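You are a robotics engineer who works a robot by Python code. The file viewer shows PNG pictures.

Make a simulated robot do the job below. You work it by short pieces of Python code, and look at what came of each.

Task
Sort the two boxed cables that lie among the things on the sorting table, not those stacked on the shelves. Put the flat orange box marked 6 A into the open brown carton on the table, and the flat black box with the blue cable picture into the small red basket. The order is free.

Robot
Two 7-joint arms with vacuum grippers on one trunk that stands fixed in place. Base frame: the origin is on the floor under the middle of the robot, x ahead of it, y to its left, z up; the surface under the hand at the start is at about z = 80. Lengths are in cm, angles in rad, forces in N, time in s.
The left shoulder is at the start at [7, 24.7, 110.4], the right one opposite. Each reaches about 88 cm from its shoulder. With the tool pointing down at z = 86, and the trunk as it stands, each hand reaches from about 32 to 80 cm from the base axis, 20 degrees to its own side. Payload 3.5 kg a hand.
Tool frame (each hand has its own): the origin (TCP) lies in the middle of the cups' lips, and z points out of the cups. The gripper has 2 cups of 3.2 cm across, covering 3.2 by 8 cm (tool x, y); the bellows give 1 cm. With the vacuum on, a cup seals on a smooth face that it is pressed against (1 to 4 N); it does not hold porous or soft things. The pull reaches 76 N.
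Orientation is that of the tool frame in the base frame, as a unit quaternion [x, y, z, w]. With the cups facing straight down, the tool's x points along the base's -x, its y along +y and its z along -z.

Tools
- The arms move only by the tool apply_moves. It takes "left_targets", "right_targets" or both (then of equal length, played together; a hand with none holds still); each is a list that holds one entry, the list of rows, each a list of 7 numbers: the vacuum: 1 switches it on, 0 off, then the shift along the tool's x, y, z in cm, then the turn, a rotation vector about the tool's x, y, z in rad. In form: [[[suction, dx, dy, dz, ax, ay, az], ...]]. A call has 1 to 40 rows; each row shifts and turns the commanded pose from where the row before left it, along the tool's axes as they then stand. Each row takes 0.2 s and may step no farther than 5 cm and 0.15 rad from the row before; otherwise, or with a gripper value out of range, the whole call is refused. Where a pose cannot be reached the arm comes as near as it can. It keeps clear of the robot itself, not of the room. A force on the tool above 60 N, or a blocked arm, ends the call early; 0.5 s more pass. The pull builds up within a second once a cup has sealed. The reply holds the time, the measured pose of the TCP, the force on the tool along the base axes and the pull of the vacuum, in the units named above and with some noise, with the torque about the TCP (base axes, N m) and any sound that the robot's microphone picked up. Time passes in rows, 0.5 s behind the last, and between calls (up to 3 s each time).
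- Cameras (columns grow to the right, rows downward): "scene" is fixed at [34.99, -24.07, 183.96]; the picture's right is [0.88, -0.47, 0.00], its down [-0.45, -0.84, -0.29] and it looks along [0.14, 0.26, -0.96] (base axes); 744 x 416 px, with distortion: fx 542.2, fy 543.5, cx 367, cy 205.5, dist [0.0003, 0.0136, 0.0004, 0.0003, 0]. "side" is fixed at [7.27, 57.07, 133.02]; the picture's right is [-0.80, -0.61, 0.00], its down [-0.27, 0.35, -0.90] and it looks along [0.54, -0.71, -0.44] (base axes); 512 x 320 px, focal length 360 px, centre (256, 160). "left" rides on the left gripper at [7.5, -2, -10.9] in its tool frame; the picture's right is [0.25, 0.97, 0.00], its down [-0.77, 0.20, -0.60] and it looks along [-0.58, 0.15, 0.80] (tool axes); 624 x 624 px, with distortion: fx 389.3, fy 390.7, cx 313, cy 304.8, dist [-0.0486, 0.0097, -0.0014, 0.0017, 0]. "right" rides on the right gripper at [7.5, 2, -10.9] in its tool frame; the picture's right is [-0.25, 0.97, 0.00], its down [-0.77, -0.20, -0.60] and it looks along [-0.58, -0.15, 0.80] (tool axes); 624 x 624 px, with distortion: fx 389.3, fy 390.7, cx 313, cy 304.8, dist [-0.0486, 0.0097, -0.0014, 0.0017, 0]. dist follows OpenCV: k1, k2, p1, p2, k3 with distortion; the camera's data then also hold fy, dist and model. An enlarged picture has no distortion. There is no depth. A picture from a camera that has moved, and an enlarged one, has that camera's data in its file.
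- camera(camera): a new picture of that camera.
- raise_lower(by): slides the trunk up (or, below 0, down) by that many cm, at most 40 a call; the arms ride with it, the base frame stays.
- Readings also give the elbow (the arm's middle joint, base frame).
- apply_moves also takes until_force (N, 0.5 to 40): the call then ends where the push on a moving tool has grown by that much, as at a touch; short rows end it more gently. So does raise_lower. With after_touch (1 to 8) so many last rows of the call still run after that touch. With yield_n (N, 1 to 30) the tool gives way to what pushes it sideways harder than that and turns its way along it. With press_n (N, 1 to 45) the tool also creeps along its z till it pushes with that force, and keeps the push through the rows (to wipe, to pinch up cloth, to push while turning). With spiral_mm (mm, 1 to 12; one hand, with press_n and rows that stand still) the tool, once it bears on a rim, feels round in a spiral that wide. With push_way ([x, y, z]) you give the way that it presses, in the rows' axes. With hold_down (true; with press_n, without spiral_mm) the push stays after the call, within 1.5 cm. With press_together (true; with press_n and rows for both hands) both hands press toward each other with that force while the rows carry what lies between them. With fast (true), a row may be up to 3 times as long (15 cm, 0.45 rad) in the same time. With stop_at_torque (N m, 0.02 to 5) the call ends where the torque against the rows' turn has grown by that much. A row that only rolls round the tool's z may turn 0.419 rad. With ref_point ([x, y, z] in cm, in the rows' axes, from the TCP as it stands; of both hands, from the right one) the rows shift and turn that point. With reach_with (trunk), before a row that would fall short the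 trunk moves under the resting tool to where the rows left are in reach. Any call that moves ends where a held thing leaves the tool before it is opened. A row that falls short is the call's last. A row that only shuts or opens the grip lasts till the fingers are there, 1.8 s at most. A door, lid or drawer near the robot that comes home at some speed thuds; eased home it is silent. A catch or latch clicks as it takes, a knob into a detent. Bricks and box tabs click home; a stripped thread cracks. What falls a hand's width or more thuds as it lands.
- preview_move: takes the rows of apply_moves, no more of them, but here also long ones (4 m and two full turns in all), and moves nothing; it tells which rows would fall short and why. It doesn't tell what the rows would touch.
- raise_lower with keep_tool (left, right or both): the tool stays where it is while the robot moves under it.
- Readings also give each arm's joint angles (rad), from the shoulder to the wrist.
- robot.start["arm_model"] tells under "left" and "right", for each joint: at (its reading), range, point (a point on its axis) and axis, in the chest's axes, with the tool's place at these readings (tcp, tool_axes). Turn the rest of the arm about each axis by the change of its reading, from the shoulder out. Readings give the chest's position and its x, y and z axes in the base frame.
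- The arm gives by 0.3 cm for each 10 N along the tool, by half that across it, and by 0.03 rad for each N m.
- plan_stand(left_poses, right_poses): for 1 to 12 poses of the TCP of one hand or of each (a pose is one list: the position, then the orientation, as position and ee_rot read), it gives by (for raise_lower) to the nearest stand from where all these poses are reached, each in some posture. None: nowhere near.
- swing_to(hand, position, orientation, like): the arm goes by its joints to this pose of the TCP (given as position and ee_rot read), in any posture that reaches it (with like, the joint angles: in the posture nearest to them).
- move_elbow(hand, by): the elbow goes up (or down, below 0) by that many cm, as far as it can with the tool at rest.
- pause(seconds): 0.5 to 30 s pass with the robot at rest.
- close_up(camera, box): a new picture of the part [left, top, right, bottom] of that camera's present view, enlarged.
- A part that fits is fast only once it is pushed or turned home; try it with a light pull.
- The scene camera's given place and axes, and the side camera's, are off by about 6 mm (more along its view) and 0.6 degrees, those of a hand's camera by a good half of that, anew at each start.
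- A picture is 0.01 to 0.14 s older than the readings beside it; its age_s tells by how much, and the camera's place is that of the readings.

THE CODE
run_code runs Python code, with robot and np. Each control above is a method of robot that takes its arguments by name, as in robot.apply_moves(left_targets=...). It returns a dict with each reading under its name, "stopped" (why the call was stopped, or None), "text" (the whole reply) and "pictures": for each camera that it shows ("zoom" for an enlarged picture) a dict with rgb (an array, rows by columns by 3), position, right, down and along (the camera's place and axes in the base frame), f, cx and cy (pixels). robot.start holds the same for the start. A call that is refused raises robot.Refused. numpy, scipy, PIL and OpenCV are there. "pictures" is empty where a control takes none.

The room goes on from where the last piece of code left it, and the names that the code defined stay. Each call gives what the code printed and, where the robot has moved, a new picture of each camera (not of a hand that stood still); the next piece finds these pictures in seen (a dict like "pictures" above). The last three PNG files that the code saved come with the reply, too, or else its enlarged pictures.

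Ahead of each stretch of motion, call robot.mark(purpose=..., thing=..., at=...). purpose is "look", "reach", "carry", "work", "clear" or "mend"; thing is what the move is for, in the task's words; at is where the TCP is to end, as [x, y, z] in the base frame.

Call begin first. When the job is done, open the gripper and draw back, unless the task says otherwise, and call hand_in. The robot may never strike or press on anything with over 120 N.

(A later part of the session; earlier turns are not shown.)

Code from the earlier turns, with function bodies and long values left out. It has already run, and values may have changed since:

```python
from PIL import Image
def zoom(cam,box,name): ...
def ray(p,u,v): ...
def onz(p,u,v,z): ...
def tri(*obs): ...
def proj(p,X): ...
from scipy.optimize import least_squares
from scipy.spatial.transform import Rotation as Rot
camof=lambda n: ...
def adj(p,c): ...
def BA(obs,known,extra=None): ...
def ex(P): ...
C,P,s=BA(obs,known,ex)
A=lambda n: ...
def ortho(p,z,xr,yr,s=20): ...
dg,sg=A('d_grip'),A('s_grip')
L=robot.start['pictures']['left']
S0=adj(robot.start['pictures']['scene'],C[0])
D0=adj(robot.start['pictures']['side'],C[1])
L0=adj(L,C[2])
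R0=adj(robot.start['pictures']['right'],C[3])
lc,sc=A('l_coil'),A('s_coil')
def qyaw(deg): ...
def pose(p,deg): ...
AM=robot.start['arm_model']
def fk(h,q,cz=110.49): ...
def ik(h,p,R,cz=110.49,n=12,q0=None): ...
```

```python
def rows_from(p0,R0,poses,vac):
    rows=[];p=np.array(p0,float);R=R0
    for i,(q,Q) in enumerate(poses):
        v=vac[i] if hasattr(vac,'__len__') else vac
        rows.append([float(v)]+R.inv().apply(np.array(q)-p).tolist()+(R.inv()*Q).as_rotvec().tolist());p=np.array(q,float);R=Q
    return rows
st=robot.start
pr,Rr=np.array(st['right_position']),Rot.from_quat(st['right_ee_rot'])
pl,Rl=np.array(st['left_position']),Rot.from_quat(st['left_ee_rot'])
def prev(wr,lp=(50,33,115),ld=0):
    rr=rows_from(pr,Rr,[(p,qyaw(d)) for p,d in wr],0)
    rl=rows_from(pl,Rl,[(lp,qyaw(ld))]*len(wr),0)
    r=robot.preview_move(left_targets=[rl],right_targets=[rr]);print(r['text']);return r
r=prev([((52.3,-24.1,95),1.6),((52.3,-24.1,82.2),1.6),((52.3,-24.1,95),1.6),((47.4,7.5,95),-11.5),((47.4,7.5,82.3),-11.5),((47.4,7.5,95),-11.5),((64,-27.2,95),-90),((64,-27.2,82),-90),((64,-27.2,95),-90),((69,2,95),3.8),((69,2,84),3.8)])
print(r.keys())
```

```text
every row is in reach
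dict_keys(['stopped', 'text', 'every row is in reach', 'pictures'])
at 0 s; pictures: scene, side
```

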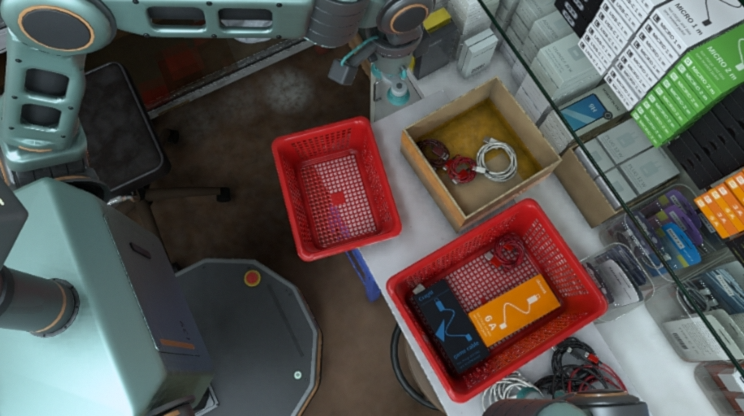

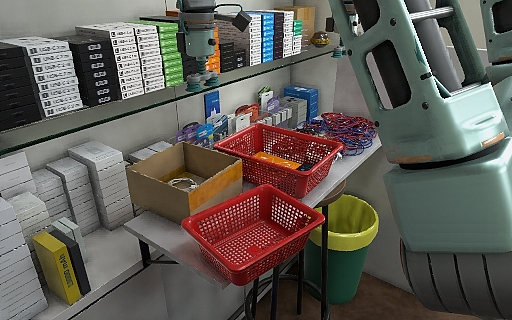

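```python
route=[((52.3,-24.1,95),1.6),((52.3,-24.1,82.2),1.6),((52.3,-24.1,95),1.6),((47.4,7.5,95),-11.5),((47.4,7.5,82.3),-11.5),((47.4,7.5,95),-11.5),((64,-27.2,95),-90),((64,-27.2,82),-90),((64,-27.2,95),-90)]
prev(route+[((69,2,95),3.8),((69,2,84),3.8)],lp=pl)
for t in [(70,2.5),(71,2),(72,1)]:
    print(t);prev(route+[((*t,95),3.8),((*t,83.5),3.8)])
```

```text
every row is in reach
(70, 2.5)
every row is in reach
(71, 2)
right hand would fall short: row 11 (row 11: joint 2 at its end (1 is at the shoulder); short by 2.9 cm and 0.0 rad; the last pose is in reach with the trunk moved by -5.0 cm; with reach_with the robot looks for a place from which the rows are in reach)
(72, 1)
right hand would fall short: row 10, 11 (row 10: the arm is stretched; short by 0.9 cm and 0.052 rad; no clear posture reaches the last pose from here; it does with the tool turned by [0.401, -0.349, 0.0] rad about the base axes; with reach_with the robot looks for a place from which the rows are in reach)
at 0 s; pictures: scene, side
```

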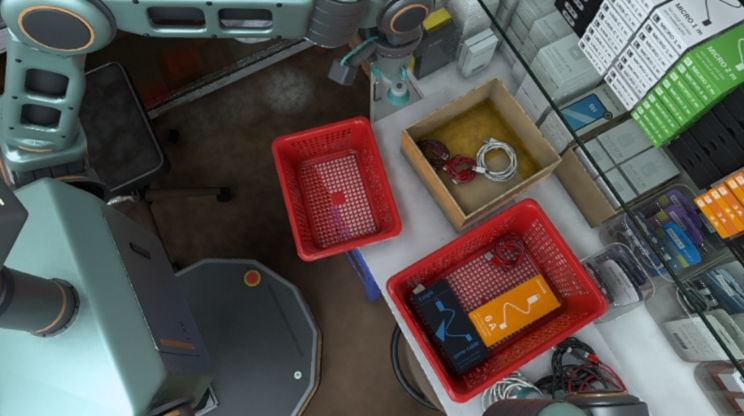

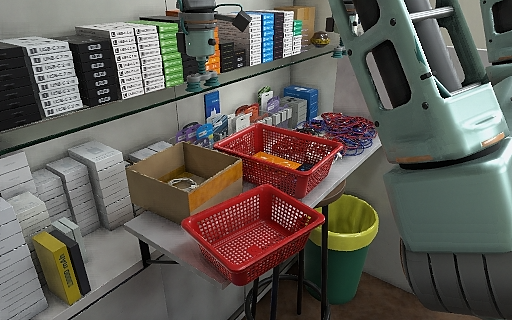

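```python
from scipy.spatial.transform import Slerp
cur=dict(robot.start)
def here(h): return np.array(cur[h+'_position'],float),Rot.from_quat(cur[h+'_ee_rot'])
def rounded(pts,r):
    pts=[np.array(p,float) for p in pts];out=[pts[0]]
    for i in range(1,len(pts)-1):
        a,b,c=pts[i-1:i+2];ri=r[i-1] if hasattr(r,'__len__') else r
        la,lc=np.linalg.norm(a-b),np.linalg.norm(c-b)
        ra=min(ri,la*(1 if i==1 else .5));rc=min(ri,lc*(1 if i==len(pts)-2 else .5))
        s,e=b+(a-b)/la*ra,b+(c-b)/lc*rc
        for t in np.linspace(0,1,20): out.append((1-t)**2*s+2*t*(1-t)*b+t*t*e)
    out.append(pts[-1]);return np.array(out)
def path(h,pts,yaw,n,r=6,turn=(0,1),ramp=.25):
    p0,R0_=here(h);c=rounded([p0]+list(pts),r)
    s=np.r_[0,np.cumsum(np.linalg.norm(np.diff(c,axis=0),axis=1)+1e-9)]
    t=(np.arange(n)+.5)/n;v=np.minimum(1,np.minimum(t,1-t)/ramp)**.8;u=np.cumsum(v)/v.sum()
    Pp=np.stack([np.interp(u*s[-1],s,c[:,k]) for k in range(3)],1)
    w=np.clip((u-turn[0])/(turn[1]-turn[0]),0,1);w=.5*w+.5*(3*w*w-2*w**3)
    sl=Slerp([0,1],Rot.concatenate([R0_,qyaw(yaw)]))
    return [(Pp[i],sl(w[i])) for i in range(n)]
def mk(h,poses,vac):
    rows=rows_from(*here(h),poses,vac);a=np.array(rows)
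    print(h,len(rows),'rows; max step',np.linalg.norm(a[:,1:4],axis=1).max().round(2),np.linalg.norm(a[:,4:],axis=1).max().round(3));return rows
def go(**k):
    global cur
    r=robot.apply_moves(**k);cur={**cur,**r};print(r['text']);return r
rr=mk('right',path('right',[(52.3,-24.1,101),(52.3,-24.1,86.5)],1.6,12,r=12,turn=(0,.7)),0)
rl=mk('left',path('left',[(51,32,116)],0,12),0)
pv=robot.preview_move(left_targets=[rl],right_targets=[rr])['text'];print(pv)
if 'every row' in pv:
    robot.mark(purpose='reach',thing='flat black box with the blue cable picture',at=[52.3,-24.1,82.3])
    r=go(left_targets=[rl],right_targets=[rr])
```

```text
right 12 rows; max step 3.53 0.005
left 12 rows; max step 2.49 0.0
every row is in reach
clock: 2.9
left_position: [50.92, 32.03, 115.74]
left_ee_rot: [0.0, 1.0, 0.0, 0.0]
left_contact_force: [0.5, -0.1, -0.5]
left_moment: [0.01, 0.01, 0.04]
left_pull: 0.0
left_joint angles: [2.885, 0.094, -0.073, 1.681, 0.192, -1.192, -0.274]
left_elbow: [18.93, 28.45, 144.19]
right_position: [52.42, -24.03, 86.52]
right_ee_rot: [-0.012, 1.0, 0.0, -0.001]
right_contact_force: [0.4, 0.4, -0.7]
right_moment: [0.0, 0.02, -0.01]
right_pull: 0.1
right_joint angles: [2.36, 0.089, 0.124, 1.883, 0.169, -0.48, -0.077]
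right_elbow: [34.41, -27.39, 133.48]
left joints allow a turn about the tool's z of: [3.491, -3.84]
right joints allow a turn about the tool's z of: [3.316, -3.142]
trunk travel left (down, up): [-60.0, 24.0]
chest position: [0.02, 0.01, 110.49]
chest axes: [[1.0, 0.0, -0.0004], [0.0, 1.0, 0.0001], [0.0004, -0.0001, 1.0]]
at 3 s; pictures: scene, right, left, side
```

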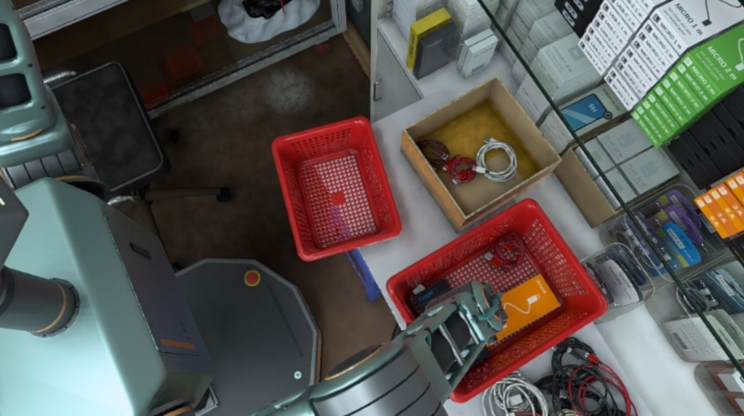

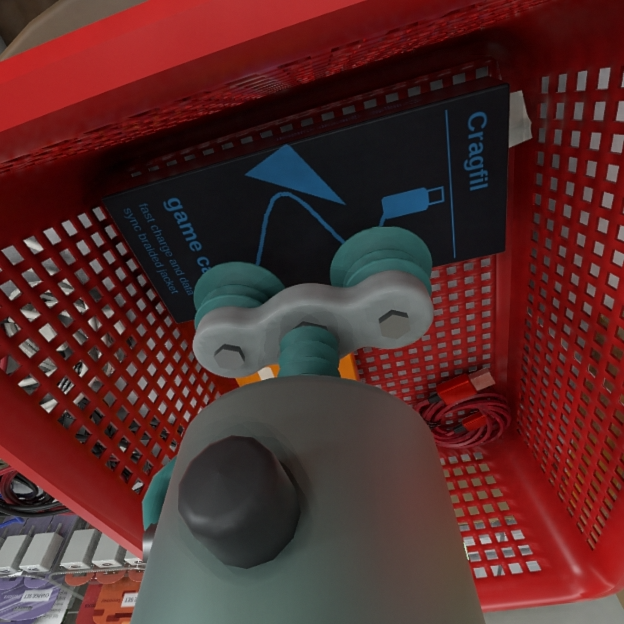

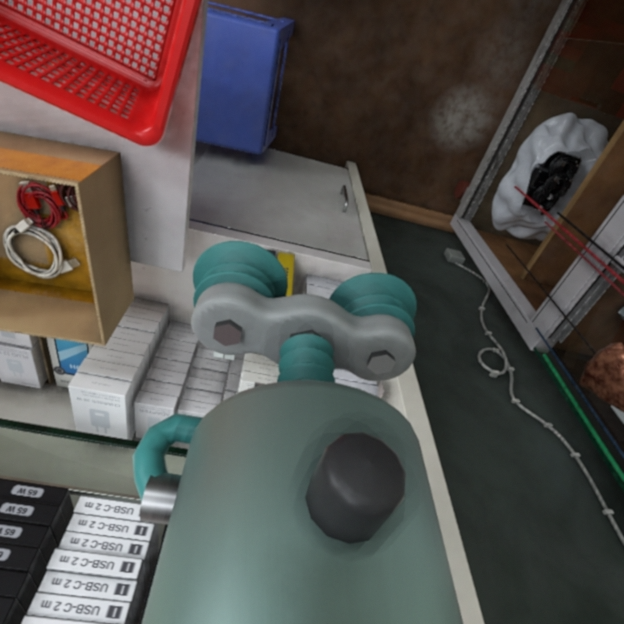

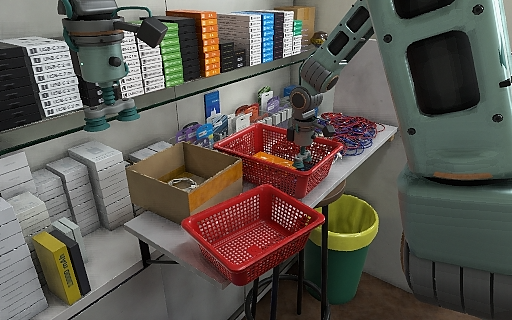

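```python
R1=adj(seen['right'],C[3])
for n,uv in [('B1',(504,251)),('B2',(509,83)),('B3',(104,198)),('B4',(178,323)),('Bt1',(345,204)),('Bt2',(288,144)),('Bt3',(246,175))]:
    print(n,P[n].round(2),onz(R1,*uv,82.35).round(2),onz(seen['right'],*uv,82.35).round(2))
print('tab',onz(R1,523,91,82.0),onz(R1,531,136,82.0),onz(R1,523,91,80.5),onz(R1,531,136,80.5))
print('tab tri',tri((R1,523,91),(A('r_box'),590,32),(A('s_box'),104,90)),tri((R1,531,136),(A('r_box'),601,98),(A('s_box'),129,65)))
```

```text
B1 [ 55.48 -16.05  82.35] [ 55.64 -15.85  82.35] [ 55.   -15.97  82.35]
B2 [ 48.68 -16.23  82.34] [ 48.86 -16.02  82.35] [ 48.25 -16.14  82.35]
B3 [ 49.15 -32.08  82.38] [ 49.35 -31.8   82.35] [ 48.76 -31.88  82.35]
B4 [ 55.91 -31.97  82.3 ] [ 56.14 -31.66  82.35] [ 55.53 -31.73  82.35]
Bt1 [ 51.73 -22.49  82.36] [ 51.91 -22.32  82.35] [ 51.3  -22.42  82.35]
Bt2 [ 48.92 -24.14  82.34] [ 49.12 -23.96  82.35] [ 48.52 -24.06  82.35]
Bt3 [ 49.62 -26.07  82.42] [ 49.86 -25.85  82.35] [ 49.26 -25.94  82.35]
tab [ 49.312 -15.371  82.   ] [ 50.974 -14.955  82.   ] [ 49.684 -14.706  80.5  ] [ 51.507 -14.25   80.5  ]
tab tri (array([ 49.31, -15.32,  81.59]), [0.15, 0.13, 0.06]) (array([ 51.16, -14.75,  81.38]), [0.08, 0.08, 0.01])
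at 3 s; pictures: none, as the robot has not moved
```

```python
poses=[((52.35,-24.0,z),qyaw(1.6)) for z in (85.5,84.5,83.6,83.0,82.6,82.3,82.0,81.7)]
robot.mark(purpose='reach',thing='flat black box with the blue cable picture',at=[52.35,-24.0,82.2])
r=go(right_targets=[mk('right',poses,[0,0,0,1,1,1,1,1])],until_force=2.5)
```

```text
right 8 rows; max step 1.02 0.004
clock: 5.6
left_position: [50.87, 32.04, 115.75]
left_ee_rot: [0.0, 1.0, 0.0, 0.0]
left_contact_force: [-0.3, -1.1, 0.3]
left_moment: [0.0, 0.01, 0.01]
left_pull: 0.0
left_joint angles: [2.885, 0.093, -0.073, 1.681, 0.194, -1.192, -0.274]
left_elbow: [18.93, 28.45, 144.19]
right_position: [52.26, -24.01, 82.37]
right_ee_rot: [-0.016, 1.0, -0.001, 0.002]
right_contact_force: [-0.8, 0.6, -0.2]
right_moment: [0.03, 0.01, 0.01]
right_pull: 75.1
right_joint angles: [2.26, 0.082, 0.12, 1.868, 0.159, -0.389, -0.082]
right_elbow: [36.47, -26.93, 130.57]
right joints allow a turn about the tool's z of: [3.316, -3.142]
trunk travel left (down, up): [-60.0, 24.0]
chest position: [-0.03, 0.04, 110.48]
chest axes: [[1.0, 0.0, 0.0001], [0.0, 1.0, -0.0002], [-0.0001, 0.0002, 1.0]]
stopped in row 8 (right hand): the force on the tool changed by as much as was asked; the commanded pose now lies on the row's line, as far along as the tool got
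at 6 s; pictures: scene, right, side
```

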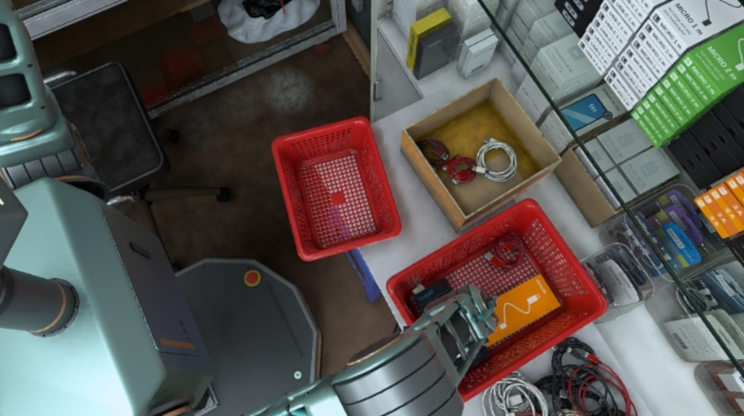

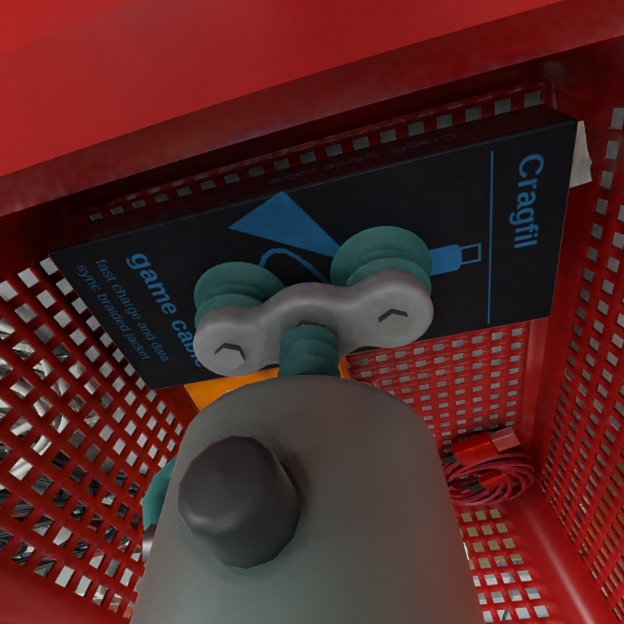

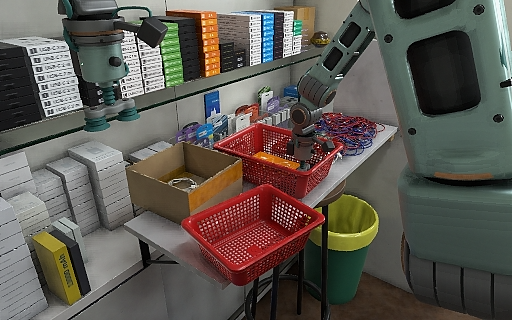

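```python
p0,_=here('right')
TB=(47.3,7.25)
poses=path('right',[(p0[0]-.1,p0[1]-.1,97.5),(50.5,-8,97.5),(*TB,95),(*TB,85.5)],-12.0,24,r=[4.5,6,6],turn=(.25,.75),ramp=.2)
print(np.array([p for p,_ in poses]).round(1).tolist())
rr=mk('right',poses,1)
pv=robot.preview_move(right_targets=[rr])['text'];print(pv)
if 'every row' in pv:
    robot.mark(purpose='carry',thing='flat black box with the blue cable picture',at=[*TB,82.4])
    r=go(right_targets=[rr])
```

```text
[[52.3, -24.0, 82.8], [52.3, -24.0, 83.9], [52.2, -24.0, 85.5], [52.2, -24.0, 87.5], [52.2, -24.1, 90.1], [52.2, -24.1, 92.8], [52.1, -23.6, 95.4], [51.9, -21.7, 97.2], [51.6, -19.1, 97.5], [51.4, -16.4, 97.5], [51.1, -13.8, 97.5], [50.8, -11.1, 97.4], [50.4, -8.5, 97.3], [50.0, -5.8, 97.0], [49.5, -3.2, 96.7], [48.9, -0.6, 96.3], [48.4, 2.0, 95.8], [47.9, 4.4, 94.9], [47.5, 6.3, 93.0], [47.3, 7.1, 90.7], [47.3, 7.2, 88.6], [47.3, 7.2, 87.0], [47.3, 7.2, 85.9], [47.3, 7.2, 85.5]]
right 24 rows; max step 2.68 0.03
every row is in reach
clock: 10.8
left_position: [50.89, 32.01, 115.76]
left_ee_rot: [0.0, 1.0, 0.0, 0.0]
left_contact_force: [-0.1, -0.4, -0.1]
left_moment: [0.0, 0.0, 0.01]
left_pull: 0.1
left_joint angles: [2.885, 0.093, -0.073, 1.681, 0.192, -1.19, -0.274]
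left_elbow: [19.13, 28.05, 144.24]
right_position: [47.34, 7.19, 85.73]
right_ee_rot: [0.105, 0.994, 0.002, -0.001]
right_contact_force: [0.1, 0.0, -0.1]
right_moment: [0.01, -0.04, -0.03]
right_pull: 75.2
right_joint angles: [2.211, -0.312, 0.745, 1.618, 0.504, -0.565, 0.621]
right_elbow: [35.16, -11.79, 128.67]
right joints allow a turn about the tool's z of: [2.793, -0.175]
trunk travel left (down, up): [-60.0, 24.0]
chest position: [-0.02, 0.01, 110.53]
chest axes: [[1.0, 0.0, 0.0], [0.0, 1.0, 0.0001], [0.0, -0.0001, 1.0]]
at 11 s; pictures: scene, right, side
```

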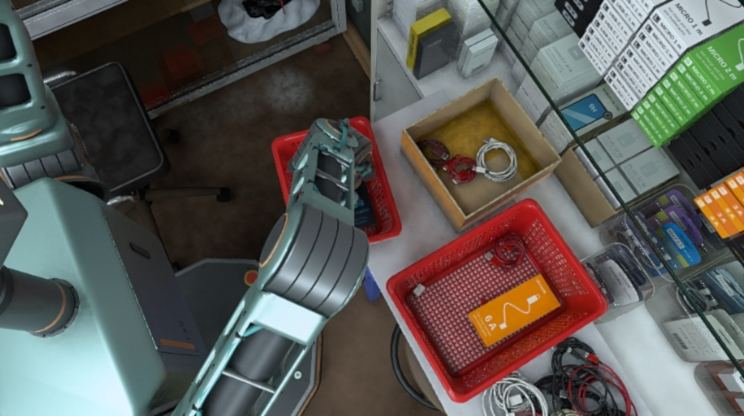

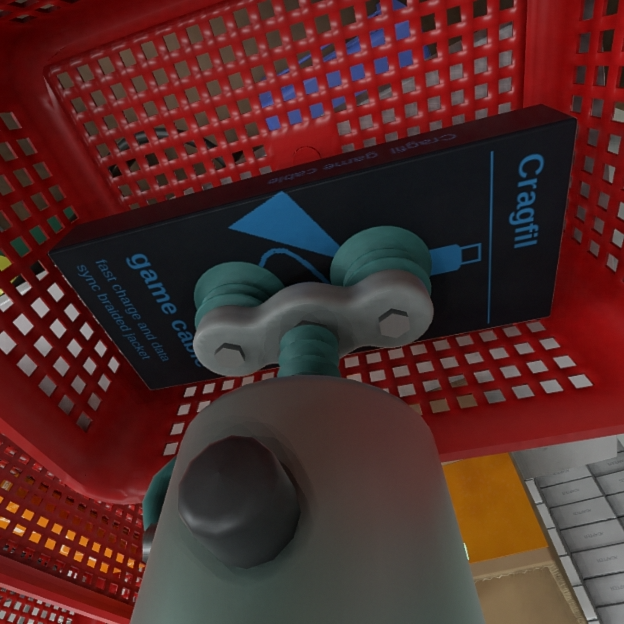

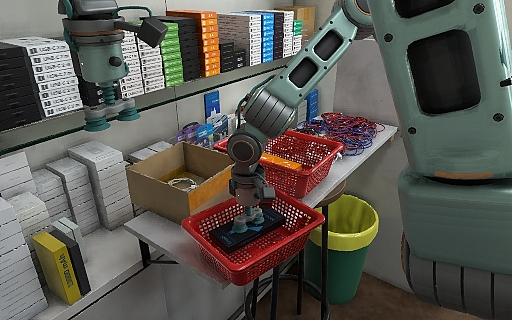

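```python
R2=adj(seen['right'],C[3])
print('centre',onz(R2,307,156,80.3),'floor corners',onz(R2,46,68,80.3),onz(R2,524,60,80.3))
zt=here('right')[0][2]
cor=[onz(R2,*uv,zt).round(2) for uv in [(551,316),(577,120),(50,254),(150,388)]];print(cor,np.mean(cor,0))
Image.fromarray(ortho(R2,80.3,(35,57),(-5,21),28)).save('o_r2.png')
zoom('side',[170,170,340,290],'d_small2');zoom('scene',[400,265,580,385],'s_box2')
```

```text
centre [45.069  8.494 80.3  ] floor corners [37.791  1.423 80.3  ] [45.546 17.085 80.3  ]
[array([52.66, 14.58, 85.73]), array([46.03, 16.03, 85.73]), array([42.58,  0.45, 85.73]), array([49.07, -0.98, 85.73])] [47.585  7.52  85.73 ]
d_small2 {'position': array([  7.27,  57.07, 133.02]), 'right': array([-0.796, -0.605,  0.   ]), 'down': array([-0.267,  0.352, -0.897]), 'along': array([ 0.543, -0.714, -0.442]), 'f': 958.9, 'cx': 258.7, 'cy': -26.7, 'age_s': 0.046, 'rgb': (320, 512, 3)}
s_box2 {'position': array([ 34.99, -24.07, 183.96]), 'right': array([ 0.882, -0.47 ,  0.   ]), 'down': array([-0.45 , -0.843, -0.294]), 'along': array([ 0.139,  0.26 , -0.956]), 'f': 1888.5, 'cx': -56.0, 'cy': -206.5, 'age_s': 0.08, 'rgb': (417, 744, 3)}
at 11 s; pictures: o_r2.png, d_small2.png, s_box2.png
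```

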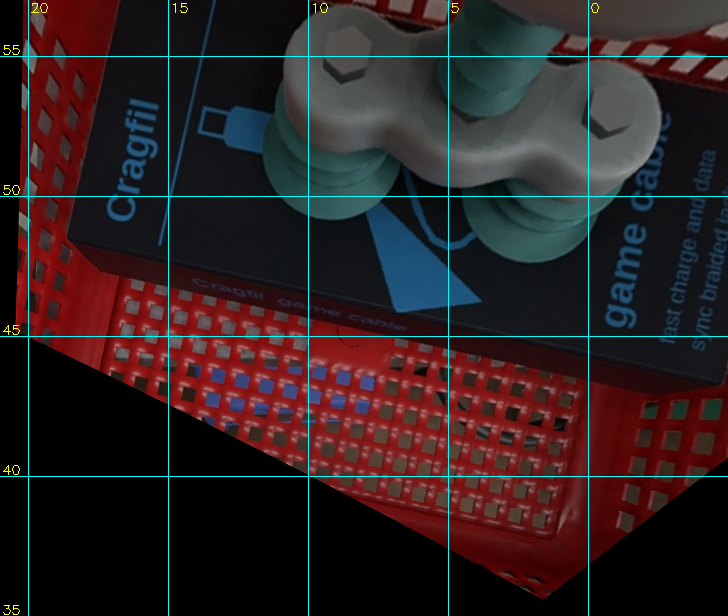

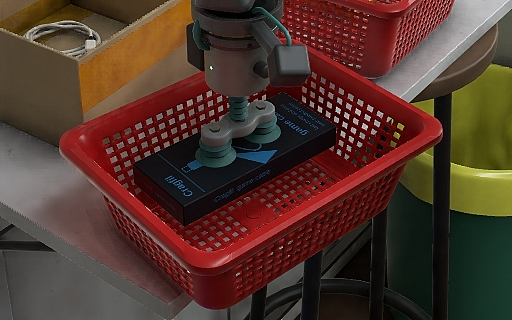

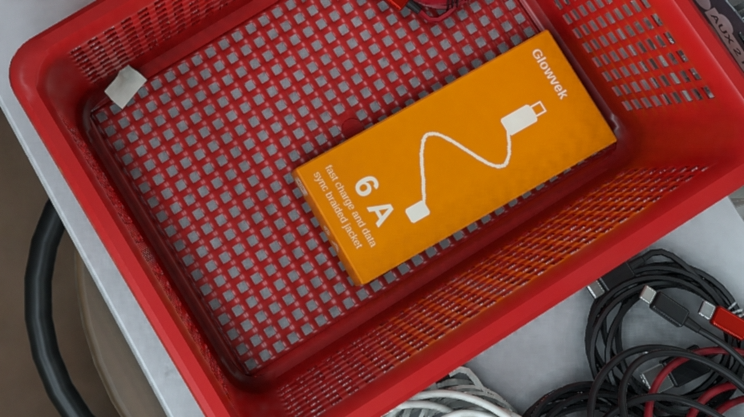

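```python
TB=(47.2,7.5)
poses=[((47.27,7.35,84.8),qyaw(-12))]+[((*TB,z),qyaw(-12)) for z in (83.9,83.2,82.8,82.5,82.25,82.0,81.75)]
robot.mark(purpose='carry',thing='flat black box with the blue cable picture',at=[*TB,82.3])
r=go(right_targets=[mk('right',poses,1)],until_force=2.0)
```

```text
right 8 rows; max step 0.95 0.005
clock: 13.1
left_position: [50.89, 32.03, 115.74]
left_ee_rot: [0.0, 1.0, 0.0, 0.0]
left_contact_force: [0.3, -0.5, -0.3]
left_moment: [0.0, 0.0, 0.01]
left_pull: 0.1
left_joint angles: [2.885, 0.093, -0.073, 1.681, 0.192, -1.19, -0.274]
left_elbow: [19.07, 28.41, 144.17]
right_position: [47.06, 7.55, 82.32]
right_ee_rot: [0.105, 0.994, 0.001, -0.001]
right_contact_force: [0.1, -0.2, -0.3]
right_moment: [-0.06, -0.03, 0.04]
right_pull: 75.4
right_joint angles: [2.084, -0.295, 0.803, 1.581, 0.637, -0.482, 0.553]
right_elbow: [37.24, -11.93, 124.9]
right joints allow a turn about the tool's z of: [2.793, -0.524]
trunk travel left (down, up): [-60.1, 23.9]
chest position: [-0.02, 0.03, 110.53]
chest axes: [[1.0, 0.0, 0.0], [0.0, 1.0, -0.0001], [0.0, 0.0001, 1.0]]
stopped in row 7 (right hand): the force on the tool changed by as much as was asked; the commanded pose now lies on the row's line, as far along as the tool got
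at 13 s; pictures: scene, right, side
```

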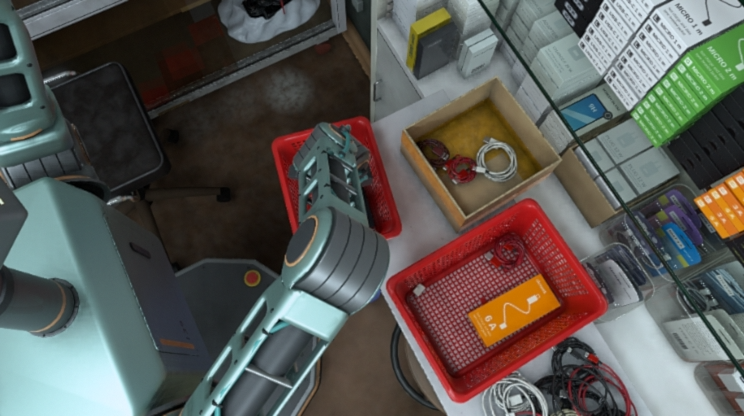

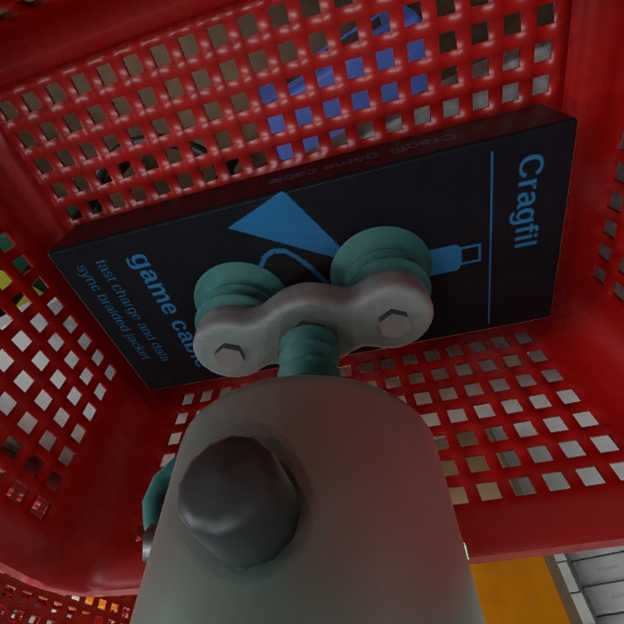

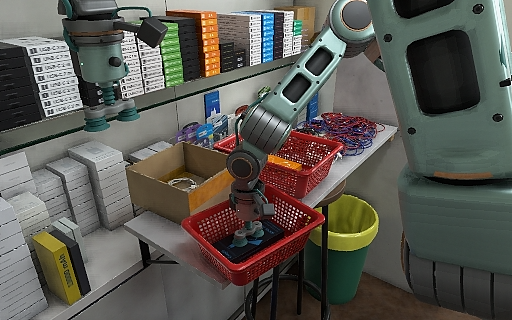

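```python
zoom('scene',[380,190,620,410],'s_big2')
Image.fromarray(ortho(A('s_big2'),90.2,(42,80),(-39,-9),20)).save('o_big.png')
```

```text
s_big2 {'position': array([ 34.99, -24.07, 183.96]), 'right': array([ 0.882, -0.47 ,  0.   ]), 'down': array([-0.45 , -0.843, -0.294]), 'along': array([ 0.139,  0.26 , -0.956]), 'f': 1030.5, 'cx': 119.4, 'cy': 29.3, 'age_s': 0.041, 'rgb': (417, 744, 3)}
at 13 s; pictures: s_big2.png, o_big.png
```

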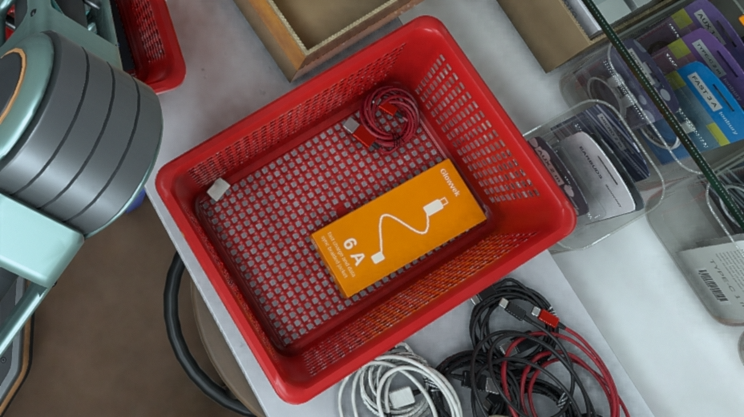

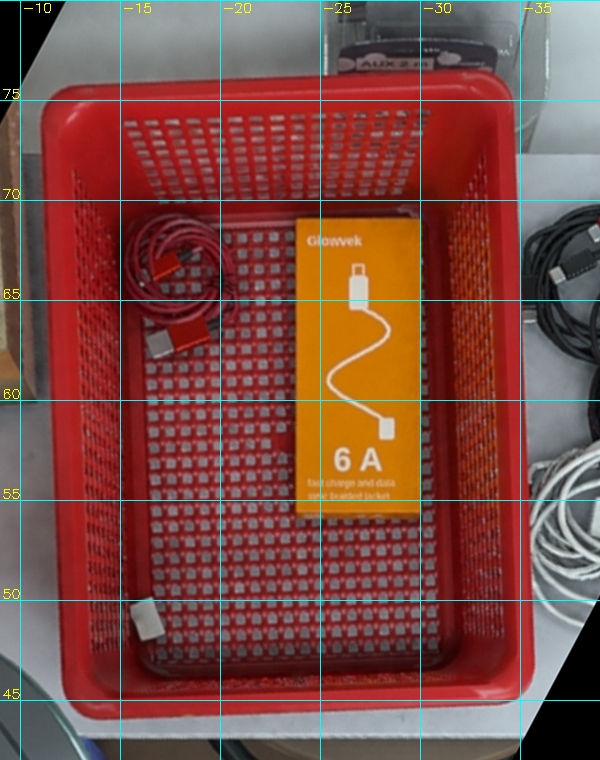

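```python
p0,_=here('right')
robot.mark(purpose='clear',thing='flat black box with the blue cable picture',at=[p0[0],p0[1],p0[2]+3])
r=go(right_targets=[[[0,0,0,0,0,0,0]]*3+[[0,0,0,-.6,0,0,0],[0,0,0,-1.2,0,0,0],[0,0,0,-1.2,0,0,0]]])
if r['right_pull']<2 and not r['stopped']:
    p0,_=here('right');GO=(63.0,-27.1)
    poses=path('right',[(p0[0],p0[1],96),(GO[0],GO[1],97),(*GO,86)],-90,22,r=[6,7],turn=(.1,.82),ramp=.2)
    print(np.array([p for p,_ in poses]).round(1).tolist())
    rr=mk('right',poses,0)
    pv=robot.preview_move(right_targets=[rr])['text'];print(pv)
    if 'every row' in pv:
        robot.mark(purpose='reach',thing='flat orange box marked 6 A',at=[*GO,82.3])
        r=go(right_targets=[rr])
```

```text
clock: 15.0
left_position: [50.89, 32.03, 115.74]
left_ee_rot: [0.0, 1.0, 0.0, 0.0]
left_contact_force: [-1.2, -0.3, 0.5]
left_moment: [0.0, 0.0, 0.03]
left_pull: 0.0
left_joint angles: [2.885, 0.093, -0.073, 1.681, 0.192, -1.19, -0.274]
left_elbow: [18.67, 28.04, 144.01]
right_position: [47.0, 7.7, 85.46]
right_ee_rot: [0.105, 0.994, 0.001, 0.0]
right_contact_force: [0.3, -0.1, 0.6]
right_moment: [0.02, 0.04, 0.01]
right_pull: 0.0
right_joint angles: [2.149, -0.276, 0.836, 1.6, 0.649, -0.531, 0.559]
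right_elbow: [36.32, -12.89, 126.99]
right joints allow a turn about the tool's z of: [2.793, -0.524]
trunk travel left (down, up): [-60.1, 23.9]
chest position: [-0.01, 0.03, 110.53]
chest axes: [[1.0, 0.0, -0.0001], [0.0, 1.0, -0.0001], [0.0001, 0.0001, 1.0]]
[[47.0, 7.7, 86.0], [47.0, 7.7, 87.3], [47.0, 7.7, 89.2], [47.1, 7.6, 91.7], [47.6, 6.4, 94.4], [48.7, 4.1, 95.9], [49.9, 1.3, 96.2], [51.2, -1.4, 96.3], [52.5, -4.2, 96.3], [53.7, -6.9, 96.4], [55.0, -9.7, 96.5], [56.3, -12.4, 96.6], [57.5, -15.2, 96.7], [58.8, -17.9, 96.7], [60.0, -20.7, 96.8], [61.3, -23.4, 96.5], [62.4, -25.7, 95.0], [62.9, -26.9, 92.2], [63.0, -27.1, 89.7], [63.0, -27.1, 87.8], [63.0, -27.1, 86.5], [63.0, -27.1, 86.0]]
right 22 rows; max step 3.03 0.13
every row is in reach
clock: 19.9
left_position: [50.9, 32.01, 115.75]
left_ee_rot: [0.0, 1.0, 0.0, 0.0]
left_contact_force: [-0.3, 0.9, 1.2]
left_moment: [0.02, -0.02, -0.02]
left_pull: 0.1
left_joint angles: [2.885, 0.093, -0.073, 1.681, 0.192, -1.19, -0.274]
left_elbow: [18.67, 28.04, 144.01]
right_position: [63.14, -27.39, 86.2]
right_ee_rot: [0.706, 0.708, 0.0, 0.001]
right_contact_force: [-0.2, 0.1, -1.0]
right_moment: [-0.01, 0.02, -0.01]
right_pull: 0.1
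right_joint angles: [2.053, 0.318, 0.55, 1.34, 0.808, -0.621, 1.026]
right_elbow: [38.89, -34.48, 123.88]
right joints allow a turn about the tool's z of: [2.269, -5.236]
trunk travel left (down, up): [-60.1, 23.9]
chest position: [-0.01, 0.02, 110.53]
chest axes: [[1.0, 0.0, -0.0001], [0.0, 1.0, 0.0], [0.0001, 0.0, 1.0]]
at 20 s; pictures: scene, right, side
```

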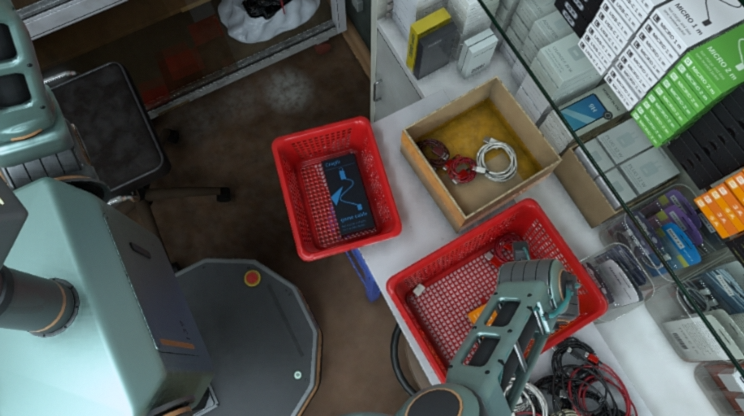

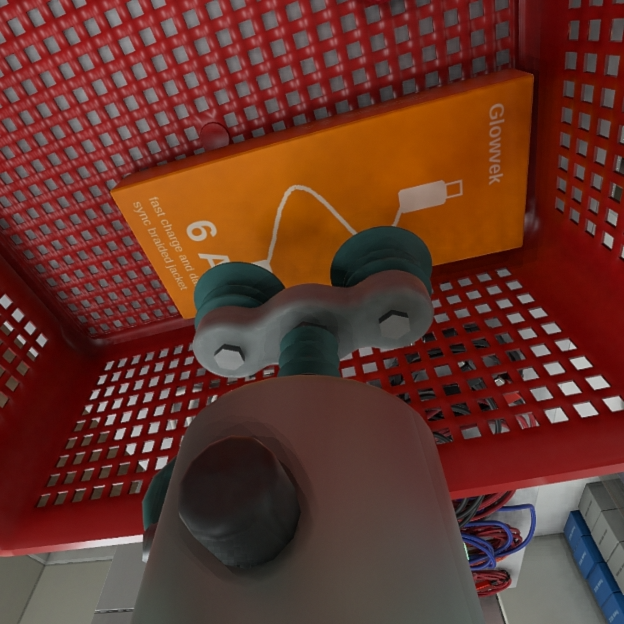

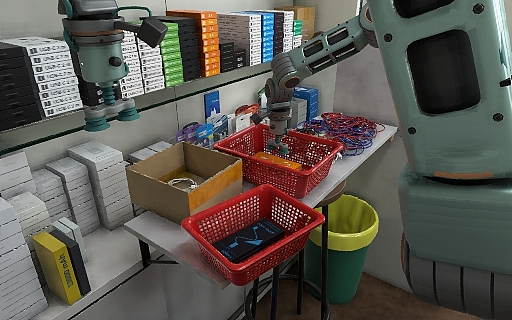

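```python
def adjR(p,Rt):
    Rd=Rt*qyaw(0).inv();return adj(p,np.r_[Rd.apply(C[3,:3]),Rd.apply(C[3,3:])])
R3=adjR(seen['right'],here('right')[1])
for n,uv in [('O1',(111,191)),('O2',(184,319)),('O3',(534,73)),('O4',(522,247))]:
    print(n,P[n].round(2),onz(R3,*uv,82.3).round(2),onz(seen['right'],*uv,82.3).round(2))
```

```text
O1 [ 56.12 -23.79  82.04] [ 56.12 -23.87  82.3 ] [ 56.03 -23.28  82.3 ]
O2 [ 56.05 -30.52  82.23] [ 56.05 -30.59  82.3 ] [ 55.98 -29.98  82.3 ]
O3 [ 71.99 -23.84  82.32] [ 72.01 -23.8   82.3 ] [ 71.89 -23.19  82.3 ]
O4 [ 72.   -30.54  82.24] [ 72.   -30.61  82.3 ] [ 71.88 -29.96  82.3 ]
at 20 s; pictures: none, as the robot has not moved
```

```python
poses=[((63.05,-27.2,z),qyaw(-90)) for z in (85.2,84.3,83.5,83.0,82.6,82.3,82.0,81.7)]
robot.mark(purpose='reach',thing='flat orange box marked 6 A',at=[63.05,-27.2,82.3])
r=go(right_targets=[mk('right',poses,[0,0,0,1,1,1,1,1])],until_force=2.5)
```

```text
right 8 rows; max step 1.02 0.003
clock: 22.4
left_position: [50.87, 32.04, 115.75]
left_ee_rot: [0.0, 1.0, 0.0, 0.0]
left_contact_force: [-0.5, 0.7, 0.1]
left_moment: [0.0, -0.01, -0.01]
left_pull: 0.1
left_joint angles: [2.885, 0.093, -0.073, 1.681, 0.192, -1.19, -0.274]
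left_elbow: [18.67, 28.04, 144.01]
right_position: [63.03, -27.1, 82.19]
right_ee_rot: [0.708, 0.706, 0.0, 0.0]
right_contact_force: [-0.4, 0.3, 0.2]
right_moment: [0.01, 0.02, 0.06]
right_pull: 75.0
right_joint angles: [1.976, 0.314, 0.553, 1.326, 0.771, -0.567, 1.049]
right_elbow: [39.71, -34.02, 121.73]
right joints allow a turn about the tool's z of: [2.269, -5.411]
trunk travel left (down, up): [-60.0, 24.0]
chest position: [-0.03, 0.04, 110.53]
chest axes: [[1.0, 0.0, 0.0001], [0.0, 1.0, -0.0002], [-0.0001, 0.0002, 1.0]]
stopped in row 8 (right hand): the force on the tool changed by as much as was asked; the commanded pose now lies on the row's line, as far along as the tool got
at 22 s; pictures: scene, right, side
```

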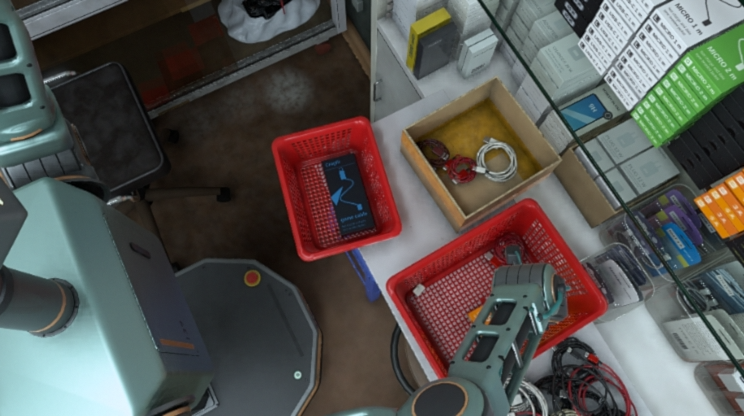

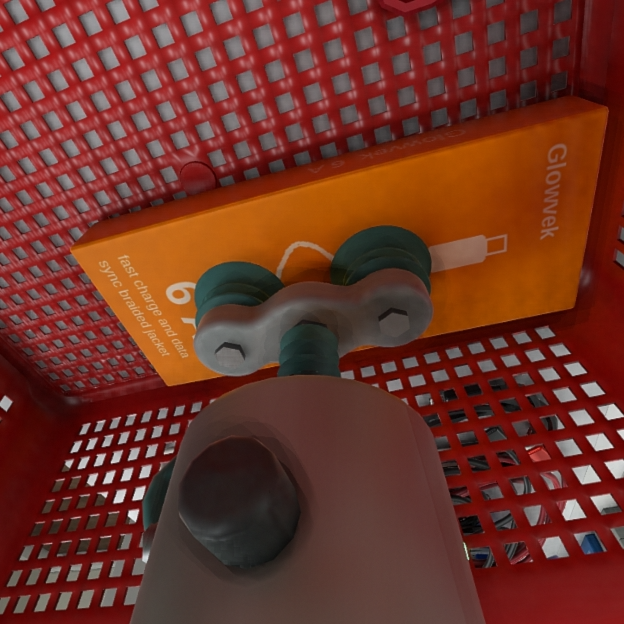

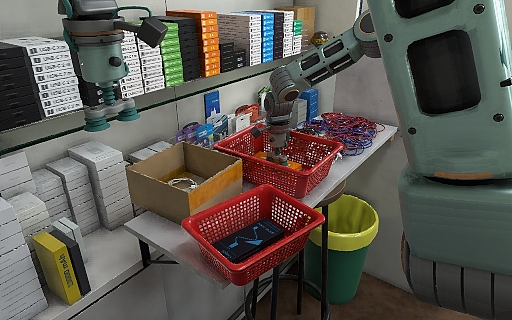

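```python
p0,_=here('right');TO=(68.5,0.65)
poses=path('right',[(p0[0]-.2,p0[1]+.2,97),(*TO,97),(*TO,93.3)],3.7,29,r=[4.5,3.5],turn=(.24,.92),ramp=.18)
print([(p.round(1).tolist(),round(float((q*qyaw(0).inv()).as_euler('zyx',degrees=True)[0]))) for p,q in poses])
rr=mk('right',poses,1)
pv=robot.preview_move(right_targets=[rr+[[1,0,0,3.3,0,0,0]]*3])['text'];print(pv)
if 'every row' in pv and np.linalg.norm(np.array(rr)[:,4:],axis=1).max()<.149:
    robot.mark(purpose='carry',thing='flat orange box marked 6 A',at=[*TO,84.1])
    r=go(right_targets=[rr])
```

```text
[([63.0, -27.1, 82.5], -90), ([63.0, -27.1, 83.1], -90), ([63.0, -27.1, 84.1], -90), ([63.0, -27.1, 85.4], -90), ([63.0, -27.0, 87.0], -90), ([62.9, -27.0, 88.8], -90), ([62.9, -27.0, 90.6], -90), ([62.9, -27.0, 92.4], -90), ([62.9, -26.8, 94.1], -87), ([63.0, -26.0, 95.7], -83), ([63.3, -24.5, 96.7], -78), ([63.7, -22.8, 97.0], -73), ([64.0, -21.0, 97.0], -67), ([64.4, -19.3, 97.0], -60), ([64.8, -17.5, 97.0], -53), ([65.1, -15.8, 97.0], -46), ([65.5, -14.0, 97.0], -39), ([65.8, -12.3, 97.0], -32), ([66.2, -10.5, 97.0], -26), ([66.6, -8.8, 97.0], -19), ([66.9, -7.0, 97.0], -13), ([67.3, -5.2, 97.0], -7), ([67.6, -3.5, 97.0], -3), ([68.0, -1.7, 96.9], 1), ([68.3, -0.3, 96.3], 4), ([68.4, 0.4, 95.2], 4), ([68.5, 0.6, 94.2], 4), ([68.5, 0.6, 93.6], 4), ([68.5, 0.6, 93.3], 4)]
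right 29 rows; max step 1.79 0.123
every row is in reach
clock: 28.5
left_position: [50.89, 32.03, 115.75]
left_ee_rot: [0.0, 1.0, 0.0, 0.0]
left_contact_force: [0.6, -0.4, 0.9]
left_moment: [0.01, 0.03, -0.01]
left_pull: 0.0
left_joint angles: [2.885, 0.093, -0.073, 1.681, 0.192, -1.19, -0.274]
left_elbow: [18.67, 28.04, 144.01]
right_position: [68.38, 0.7, 93.13]
right_ee_rot: [-0.031, 1.0, -0.001, -0.001]
right_contact_force: [0.6, 0.1, -0.8]
right_moment: [-0.02, 0.06, -0.01]
right_pull: 76.0
right_joint angles: [1.97, -0.36, 0.278, 0.721, 0.342, -1.208, 0.047]
right_elbow: [38.75, -11.55, 120.6]
right joints allow a turn about the tool's z of: [3.316, -4.014]
trunk travel left (down, up): [-60.0, 24.0]
chest position: [-0.02, 0.03, 110.54]
chest axes: [[1.0, 0.0, 0.0], [0.0, 1.0, -0.0001], [0.0, 0.0001, 1.0]]
at 28 s; pictures: scene, right, side
```

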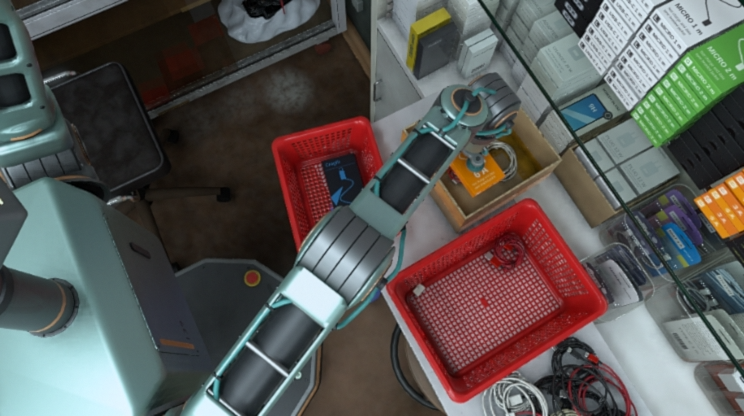

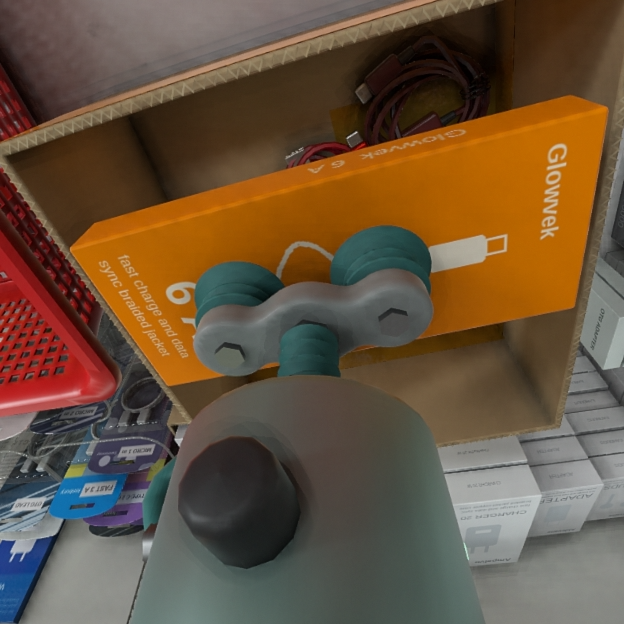

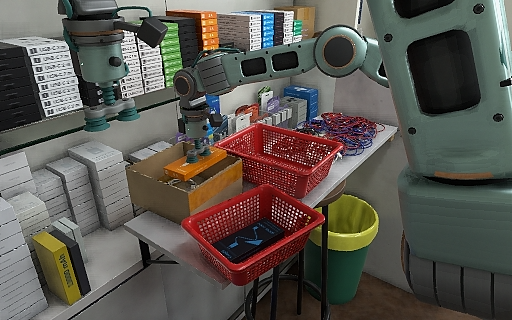

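```python
R4=adjR(seen['right'],here('right')[1]);zt=here('right')[0][2]
cor=[onz(R4,*uv,zt).round(2) for uv in [(71,249),(166,386),(608,108),(576,307)]];print('box',cor,np.mean(cor,0))
print('inner rim -y',[onz(R4,*uv,90.5).round(2) for uv in [(6,156),(190,418)]],'inner rim +y',[onz(R4,*uv,90.5).round(2) for uv in [(556,424),(586,265),(612,110)]])
print('near rim',[onz(R4,*uv,90.5).round(2) for uv in [(200,90),(440,18)]])
print('dark coil',onz(R4,425,90,81.5))
```

```text
box [array([65.81, -6.53, 93.13]), array([72.57, -6.2 , 93.13]), array([64.69,  9.53, 93.13]), array([71.47, 10.06, 93.13])] [68.635  1.715 93.13 ]
inner rim -y [array([63.08, -8.92, 90.5 ]), array([78.07, -8.04, 90.5 ])] inner rim +y [array([82.87, 12.7 , 90.5 ]), array([71.65, 11.87, 90.5 ]), array([65.58, 11.41, 90.5 ])]
near rim [array([62.57, -1.51, 90.5 ]), array([62.12,  5.87, 90.5 ])]
dark coil [65.63   7.442 81.5  ]
at 28 s; pictures: none, as the robot has not moved
```

```python
TO=(68.4,0.6)
poses=[((*TO,z),qyaw(3.7)) for z in (92.1,90.6,89.1,87.6,86.3,85.3,84.8,84.45,84.15,83.9,83.65,83.4,83.15,82.9)]
rr=mk('right',poses,1)
pv=robot.preview_move(right_targets=[rr])['text'];print(pv)
if 'every row' in pv:
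    robot.mark(purpose='carry',thing='flat orange box marked 6 A',at=[*TO,84.0])
    r=go(right_targets=[rr],until_force=2.0)
```

```text
right 14 rows; max step 1.5 0.004
every row is in reach
clock: 33.3
left_position: [50.98, 32.09, 115.74]
left_ee_rot: [0.0, 1.0, 0.0, 0.0]
left_contact_force: [-0.9, 0.7, -0.8]
left_moment: [0.0, 0.0, -0.02]
left_pull: 0.1
left_joint angles: [2.885, 0.093, -0.073, 1.681, 0.192, -1.19, -0.274]
left_elbow: [18.67, 28.04, 144.01]
right_position: [68.63, 0.52, 84.13]
right_ee_rot: [-0.031, 1.0, -0.001, 0.0]
right_contact_force: [-0.1, 0.3, -0.3]
right_moment: [-0.03, -0.05, 0.01]
right_pull: 75.3
right_joint angles: [1.801, -0.37, 0.234, 0.672, 0.321, -1.094, 0.058]
right_elbow: [40.04, -11.03, 115.29]
right joints allow a turn about the tool's z of: [3.316, -4.014]
trunk travel left (down, up): [-60.0, 24.0]
chest position: [-0.05, 0.03, 110.53]
chest axes: [[1.0, 0.0, 0.0003], [0.0, 1.0, -0.0001], [-0.0003, 0.0001, 1.0]]
stopped in row 12 (right hand): the force on the tool changed by as much as was asked; the commanded pose now lies on the row's line, as far along as the tool got
at 33 s; pictures: scene, right, side
```

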